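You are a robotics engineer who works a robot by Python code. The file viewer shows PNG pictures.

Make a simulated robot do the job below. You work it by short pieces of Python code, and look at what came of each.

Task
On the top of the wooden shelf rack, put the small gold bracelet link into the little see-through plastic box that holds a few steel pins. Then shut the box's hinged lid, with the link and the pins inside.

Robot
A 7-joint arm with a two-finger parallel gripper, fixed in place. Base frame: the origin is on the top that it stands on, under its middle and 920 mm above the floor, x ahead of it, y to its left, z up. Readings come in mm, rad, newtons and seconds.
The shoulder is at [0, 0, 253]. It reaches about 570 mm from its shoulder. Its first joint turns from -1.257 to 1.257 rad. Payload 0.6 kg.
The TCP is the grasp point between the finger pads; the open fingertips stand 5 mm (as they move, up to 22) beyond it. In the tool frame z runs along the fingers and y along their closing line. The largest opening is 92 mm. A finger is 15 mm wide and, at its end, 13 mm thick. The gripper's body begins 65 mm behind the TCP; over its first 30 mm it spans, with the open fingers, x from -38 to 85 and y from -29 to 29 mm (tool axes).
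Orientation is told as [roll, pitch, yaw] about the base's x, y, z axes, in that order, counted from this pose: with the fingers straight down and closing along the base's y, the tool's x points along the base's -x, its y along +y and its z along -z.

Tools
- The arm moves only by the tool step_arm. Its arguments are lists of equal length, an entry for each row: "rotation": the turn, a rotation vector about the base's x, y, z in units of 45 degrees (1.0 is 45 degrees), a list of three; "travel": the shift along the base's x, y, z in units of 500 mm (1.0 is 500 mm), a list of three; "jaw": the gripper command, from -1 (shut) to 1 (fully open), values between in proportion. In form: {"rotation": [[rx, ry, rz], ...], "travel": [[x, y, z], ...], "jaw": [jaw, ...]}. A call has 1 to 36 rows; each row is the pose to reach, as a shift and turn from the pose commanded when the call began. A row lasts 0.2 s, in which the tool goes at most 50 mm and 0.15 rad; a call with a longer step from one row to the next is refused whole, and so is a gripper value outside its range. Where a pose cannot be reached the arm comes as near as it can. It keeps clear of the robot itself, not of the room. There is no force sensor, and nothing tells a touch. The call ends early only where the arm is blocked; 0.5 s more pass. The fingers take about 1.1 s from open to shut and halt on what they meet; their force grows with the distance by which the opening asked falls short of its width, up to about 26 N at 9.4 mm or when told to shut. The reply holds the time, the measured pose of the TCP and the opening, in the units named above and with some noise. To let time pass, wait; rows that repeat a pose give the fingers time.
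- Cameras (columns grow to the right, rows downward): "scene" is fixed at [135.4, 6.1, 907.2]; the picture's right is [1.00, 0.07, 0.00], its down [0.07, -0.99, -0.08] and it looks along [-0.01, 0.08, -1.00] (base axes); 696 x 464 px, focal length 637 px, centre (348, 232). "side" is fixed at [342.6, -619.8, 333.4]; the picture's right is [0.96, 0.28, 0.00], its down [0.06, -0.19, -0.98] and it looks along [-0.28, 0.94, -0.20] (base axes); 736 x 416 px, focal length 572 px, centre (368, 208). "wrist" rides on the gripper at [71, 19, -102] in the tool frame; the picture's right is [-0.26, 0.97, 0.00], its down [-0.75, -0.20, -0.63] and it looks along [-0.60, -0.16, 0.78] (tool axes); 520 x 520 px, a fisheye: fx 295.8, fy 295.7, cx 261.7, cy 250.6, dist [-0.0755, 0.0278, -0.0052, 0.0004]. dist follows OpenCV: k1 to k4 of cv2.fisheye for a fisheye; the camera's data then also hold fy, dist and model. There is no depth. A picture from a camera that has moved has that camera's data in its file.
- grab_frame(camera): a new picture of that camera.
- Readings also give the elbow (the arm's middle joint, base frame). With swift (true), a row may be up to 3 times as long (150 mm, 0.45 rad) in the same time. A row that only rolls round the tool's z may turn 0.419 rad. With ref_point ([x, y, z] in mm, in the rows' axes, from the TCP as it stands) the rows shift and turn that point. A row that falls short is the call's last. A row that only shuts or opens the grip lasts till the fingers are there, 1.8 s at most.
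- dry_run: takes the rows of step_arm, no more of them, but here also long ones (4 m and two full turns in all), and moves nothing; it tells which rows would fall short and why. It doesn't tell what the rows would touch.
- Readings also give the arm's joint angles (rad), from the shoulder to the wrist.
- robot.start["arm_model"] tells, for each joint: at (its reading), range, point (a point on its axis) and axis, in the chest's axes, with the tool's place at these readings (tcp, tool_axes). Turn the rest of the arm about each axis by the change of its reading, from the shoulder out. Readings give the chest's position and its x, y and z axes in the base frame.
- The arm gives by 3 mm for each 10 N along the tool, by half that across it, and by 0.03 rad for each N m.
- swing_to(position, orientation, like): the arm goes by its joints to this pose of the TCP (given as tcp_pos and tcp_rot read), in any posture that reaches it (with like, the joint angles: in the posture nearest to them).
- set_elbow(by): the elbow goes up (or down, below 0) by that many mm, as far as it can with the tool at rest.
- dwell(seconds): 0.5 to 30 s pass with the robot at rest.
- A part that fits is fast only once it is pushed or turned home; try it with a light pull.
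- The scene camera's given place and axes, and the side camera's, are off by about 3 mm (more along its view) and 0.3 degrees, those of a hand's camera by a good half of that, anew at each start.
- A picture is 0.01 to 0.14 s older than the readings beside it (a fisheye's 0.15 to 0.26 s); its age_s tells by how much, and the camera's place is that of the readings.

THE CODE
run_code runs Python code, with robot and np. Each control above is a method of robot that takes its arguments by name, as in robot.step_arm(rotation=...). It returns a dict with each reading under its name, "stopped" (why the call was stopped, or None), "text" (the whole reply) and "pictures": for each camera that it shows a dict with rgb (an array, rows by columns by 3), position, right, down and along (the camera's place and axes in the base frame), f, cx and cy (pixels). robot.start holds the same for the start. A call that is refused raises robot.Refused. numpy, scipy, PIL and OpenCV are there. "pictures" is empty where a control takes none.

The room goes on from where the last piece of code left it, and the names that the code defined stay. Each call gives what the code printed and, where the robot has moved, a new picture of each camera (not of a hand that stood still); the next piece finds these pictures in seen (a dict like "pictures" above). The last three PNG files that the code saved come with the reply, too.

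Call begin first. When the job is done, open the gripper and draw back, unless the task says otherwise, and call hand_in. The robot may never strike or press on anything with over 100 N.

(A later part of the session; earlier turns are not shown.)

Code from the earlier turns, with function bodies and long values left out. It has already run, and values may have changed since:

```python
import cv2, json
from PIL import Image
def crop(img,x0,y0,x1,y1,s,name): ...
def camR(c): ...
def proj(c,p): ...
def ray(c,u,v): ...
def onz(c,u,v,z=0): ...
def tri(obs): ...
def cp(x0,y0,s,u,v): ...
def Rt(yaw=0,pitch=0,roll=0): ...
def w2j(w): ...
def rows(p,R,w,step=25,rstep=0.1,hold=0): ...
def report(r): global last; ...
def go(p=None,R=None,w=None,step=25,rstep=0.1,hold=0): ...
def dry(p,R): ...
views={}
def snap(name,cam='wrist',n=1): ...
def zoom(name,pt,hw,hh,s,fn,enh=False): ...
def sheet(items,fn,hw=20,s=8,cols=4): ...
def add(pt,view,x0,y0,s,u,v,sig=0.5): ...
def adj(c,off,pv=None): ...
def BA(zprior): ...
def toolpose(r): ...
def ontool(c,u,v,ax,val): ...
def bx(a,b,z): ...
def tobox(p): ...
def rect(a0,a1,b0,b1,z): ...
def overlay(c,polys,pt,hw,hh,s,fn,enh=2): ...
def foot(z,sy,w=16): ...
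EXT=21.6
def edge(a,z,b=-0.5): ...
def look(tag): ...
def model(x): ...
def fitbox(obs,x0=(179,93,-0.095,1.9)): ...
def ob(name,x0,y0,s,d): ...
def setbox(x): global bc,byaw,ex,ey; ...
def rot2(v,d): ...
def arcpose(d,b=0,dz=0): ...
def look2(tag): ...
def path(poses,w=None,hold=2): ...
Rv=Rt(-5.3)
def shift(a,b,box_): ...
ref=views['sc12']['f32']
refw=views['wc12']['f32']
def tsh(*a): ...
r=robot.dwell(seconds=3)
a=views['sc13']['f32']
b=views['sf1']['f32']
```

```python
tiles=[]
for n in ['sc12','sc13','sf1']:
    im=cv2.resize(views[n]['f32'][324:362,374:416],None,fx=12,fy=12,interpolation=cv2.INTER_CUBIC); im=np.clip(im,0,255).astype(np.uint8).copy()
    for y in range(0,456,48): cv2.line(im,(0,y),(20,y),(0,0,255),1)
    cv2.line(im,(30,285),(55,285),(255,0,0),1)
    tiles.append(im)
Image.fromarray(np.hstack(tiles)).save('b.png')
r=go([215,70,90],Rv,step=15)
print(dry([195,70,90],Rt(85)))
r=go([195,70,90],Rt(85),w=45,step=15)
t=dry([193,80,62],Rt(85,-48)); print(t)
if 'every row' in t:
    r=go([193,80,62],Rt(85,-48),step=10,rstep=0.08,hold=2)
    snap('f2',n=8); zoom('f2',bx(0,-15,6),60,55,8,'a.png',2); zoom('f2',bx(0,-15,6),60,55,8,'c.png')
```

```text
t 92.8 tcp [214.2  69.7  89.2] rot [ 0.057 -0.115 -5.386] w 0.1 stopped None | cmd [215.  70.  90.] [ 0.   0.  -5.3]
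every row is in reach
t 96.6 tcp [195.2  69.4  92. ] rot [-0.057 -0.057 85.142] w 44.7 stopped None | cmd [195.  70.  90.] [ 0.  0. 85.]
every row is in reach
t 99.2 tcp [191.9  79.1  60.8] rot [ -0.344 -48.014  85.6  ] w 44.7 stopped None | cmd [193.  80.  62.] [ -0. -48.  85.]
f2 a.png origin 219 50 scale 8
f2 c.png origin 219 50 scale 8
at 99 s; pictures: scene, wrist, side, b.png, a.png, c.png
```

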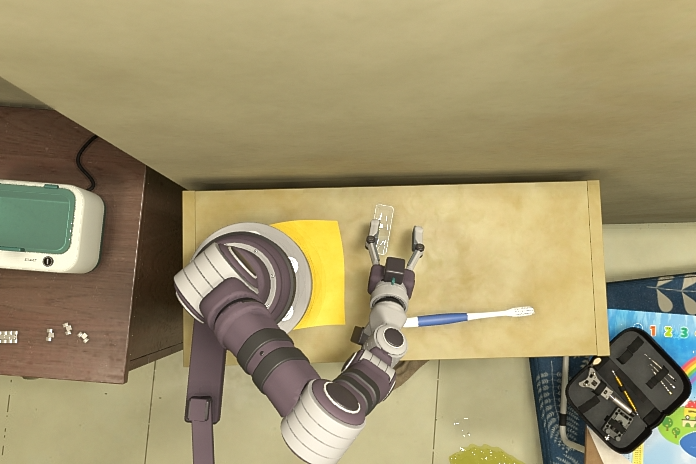

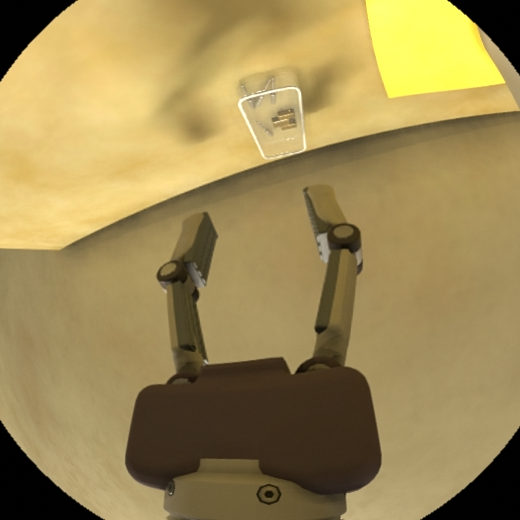

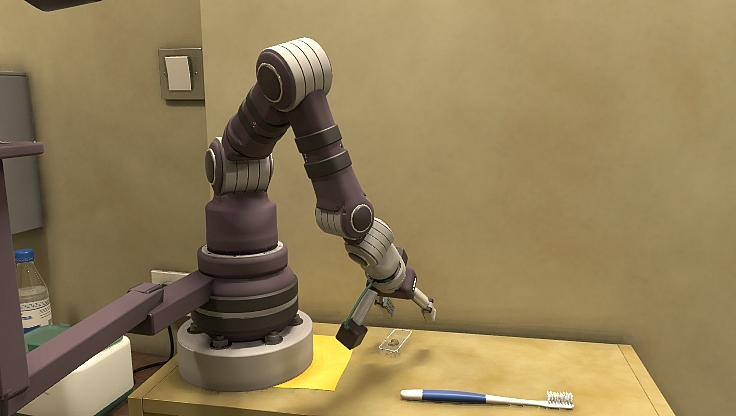

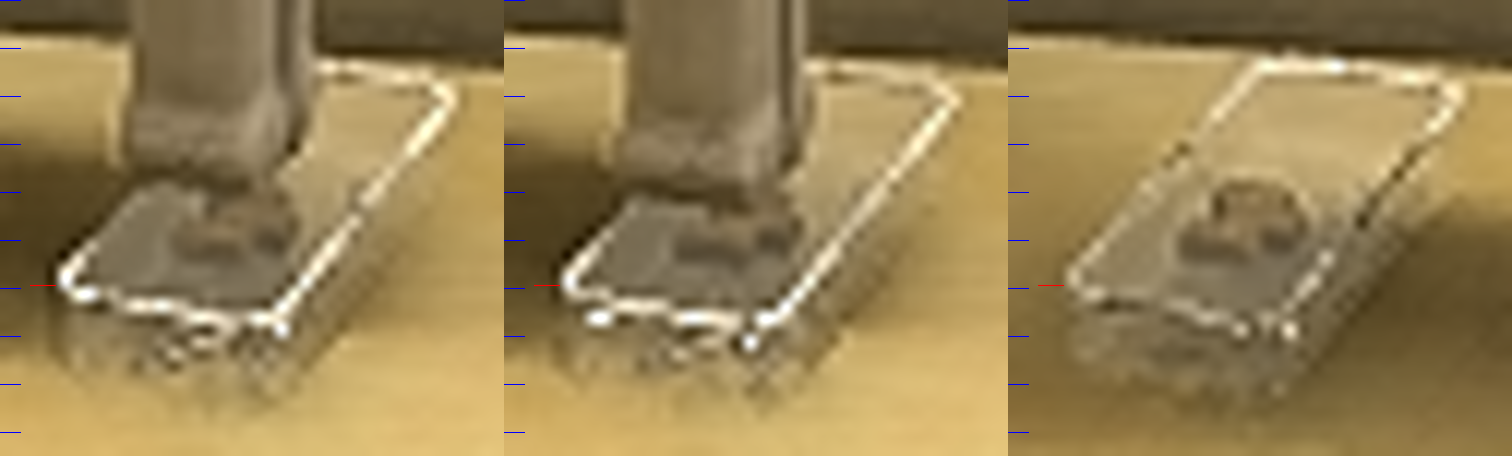

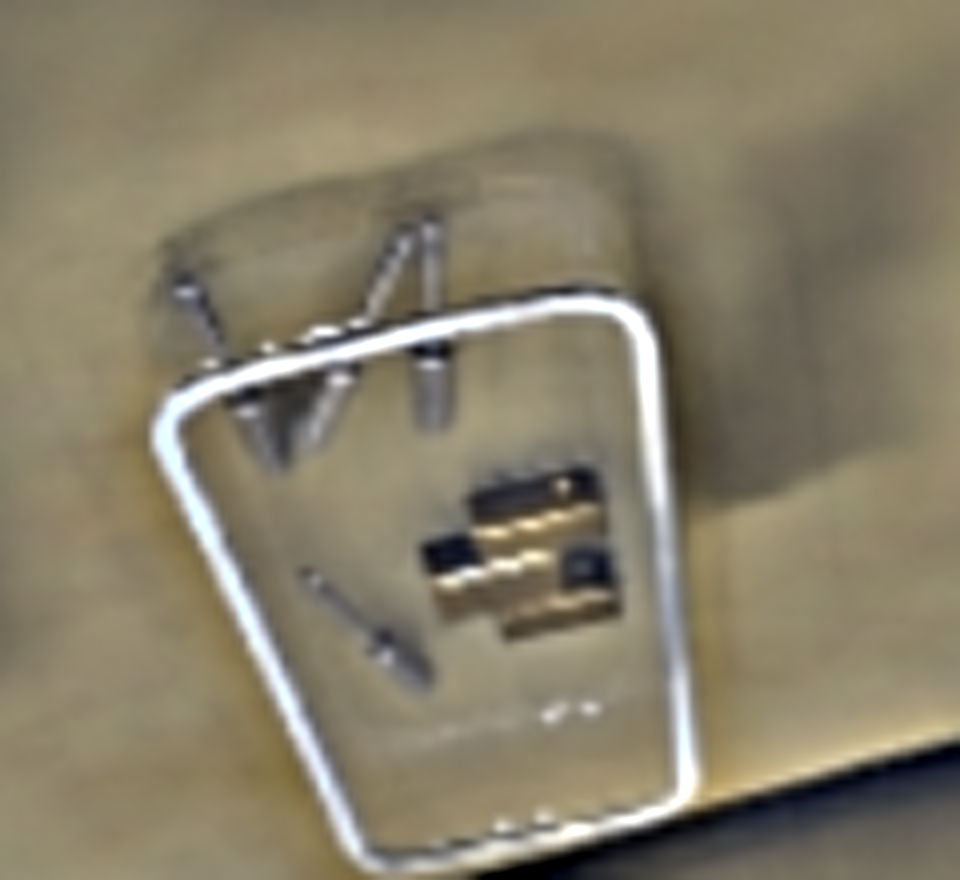

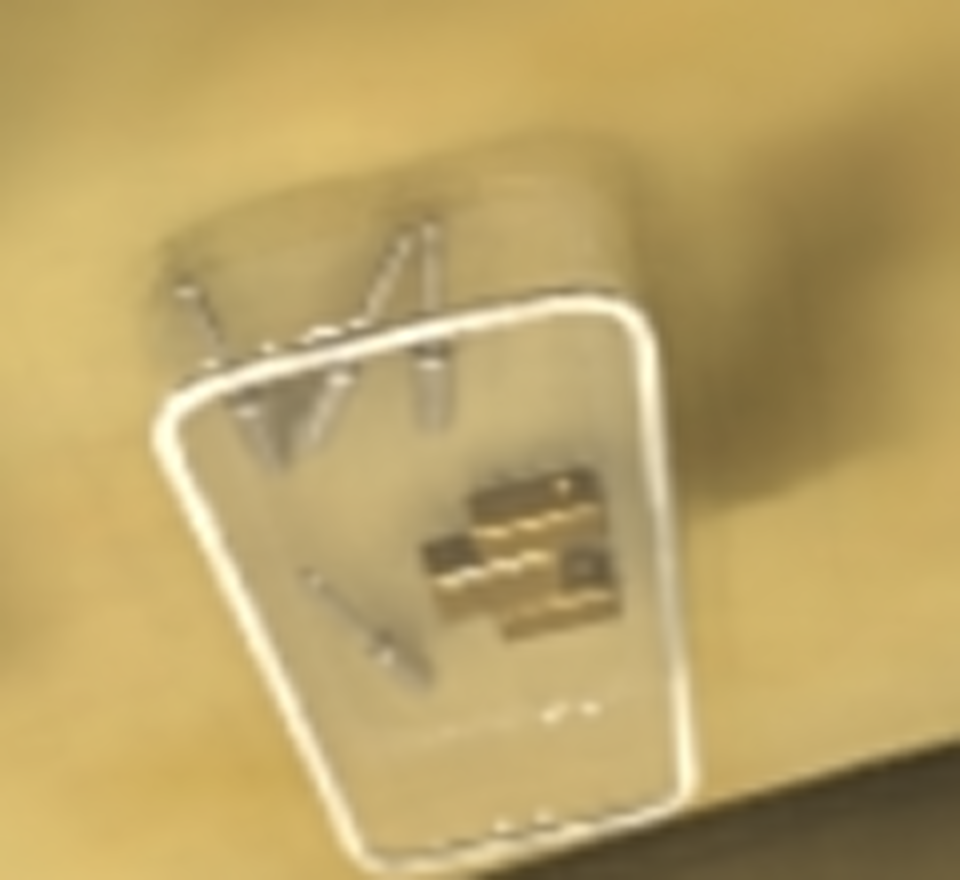

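```python
r=go([205,60,130],Rt(85,0),step=15,rstep=0.08)
r=go([237,-14,210],Rt(0),w=92,step=15,rstep=0.1,hold=2)
r=robot.dwell(seconds=2); report(r)
a=snap('end','scene',n=4); b=snap('ends','side',n=4)
crop(a['rgb'],350,180,520,280,6,'a.png'); crop(b['rgb'],370,300,540,380,6,'b.png')
```

```text
t 102.0 tcp [204.9  59.4 130.1] rot [ 0.115 -0.172 85.142] w 44.7 stopped None | cmd [205.  60. 130.] [ 0.  0. 85.]
t 105.5 tcp [236.5 -13.  210.2] rot [ 0.172  0.057 -0.172] w 91.8 stopped None | cmd [237. -14. 210.] [0. 0. 0.]
t 107.5 tcp [236.4 -12.9 210.1] rot [ 0.057  0.057 -0.172] w 91.8 stopped None | cmd [237. -14. 210.] [0. 0. 0.]
at 107 s; pictures: scene, wrist, side, a.png, b.png
```

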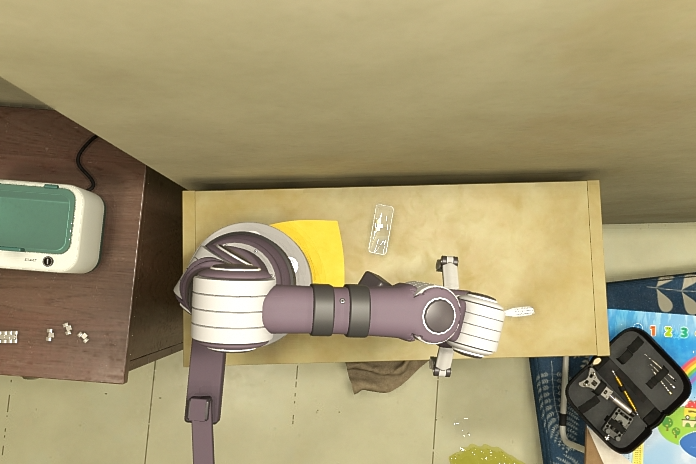

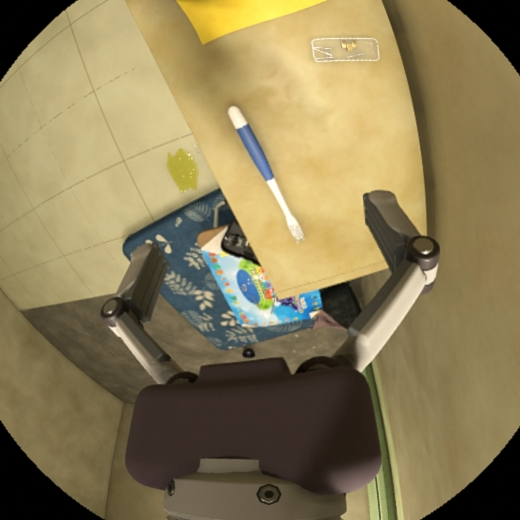

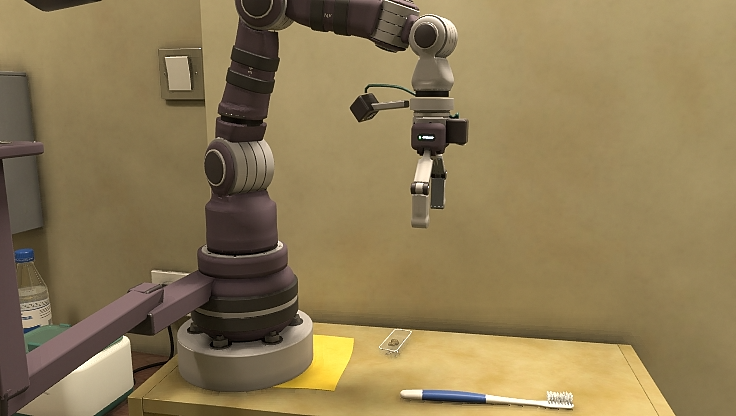

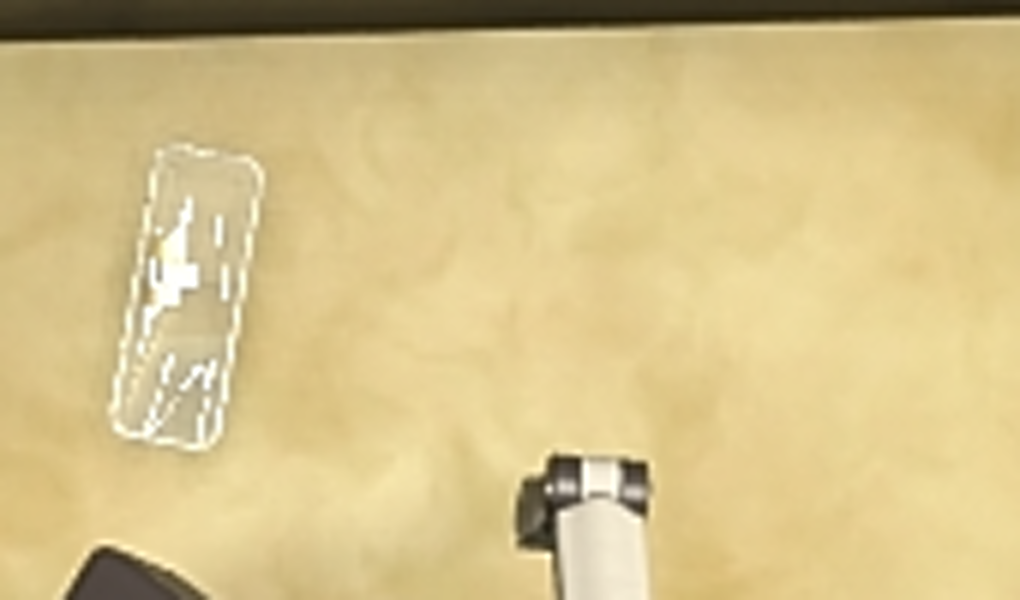

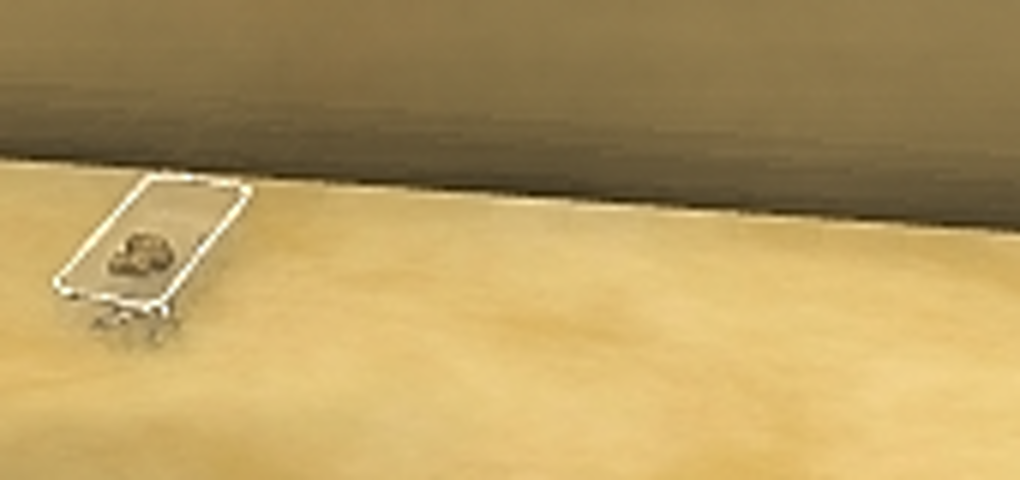

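Request:
hand_in()

```text
Handed in.
```

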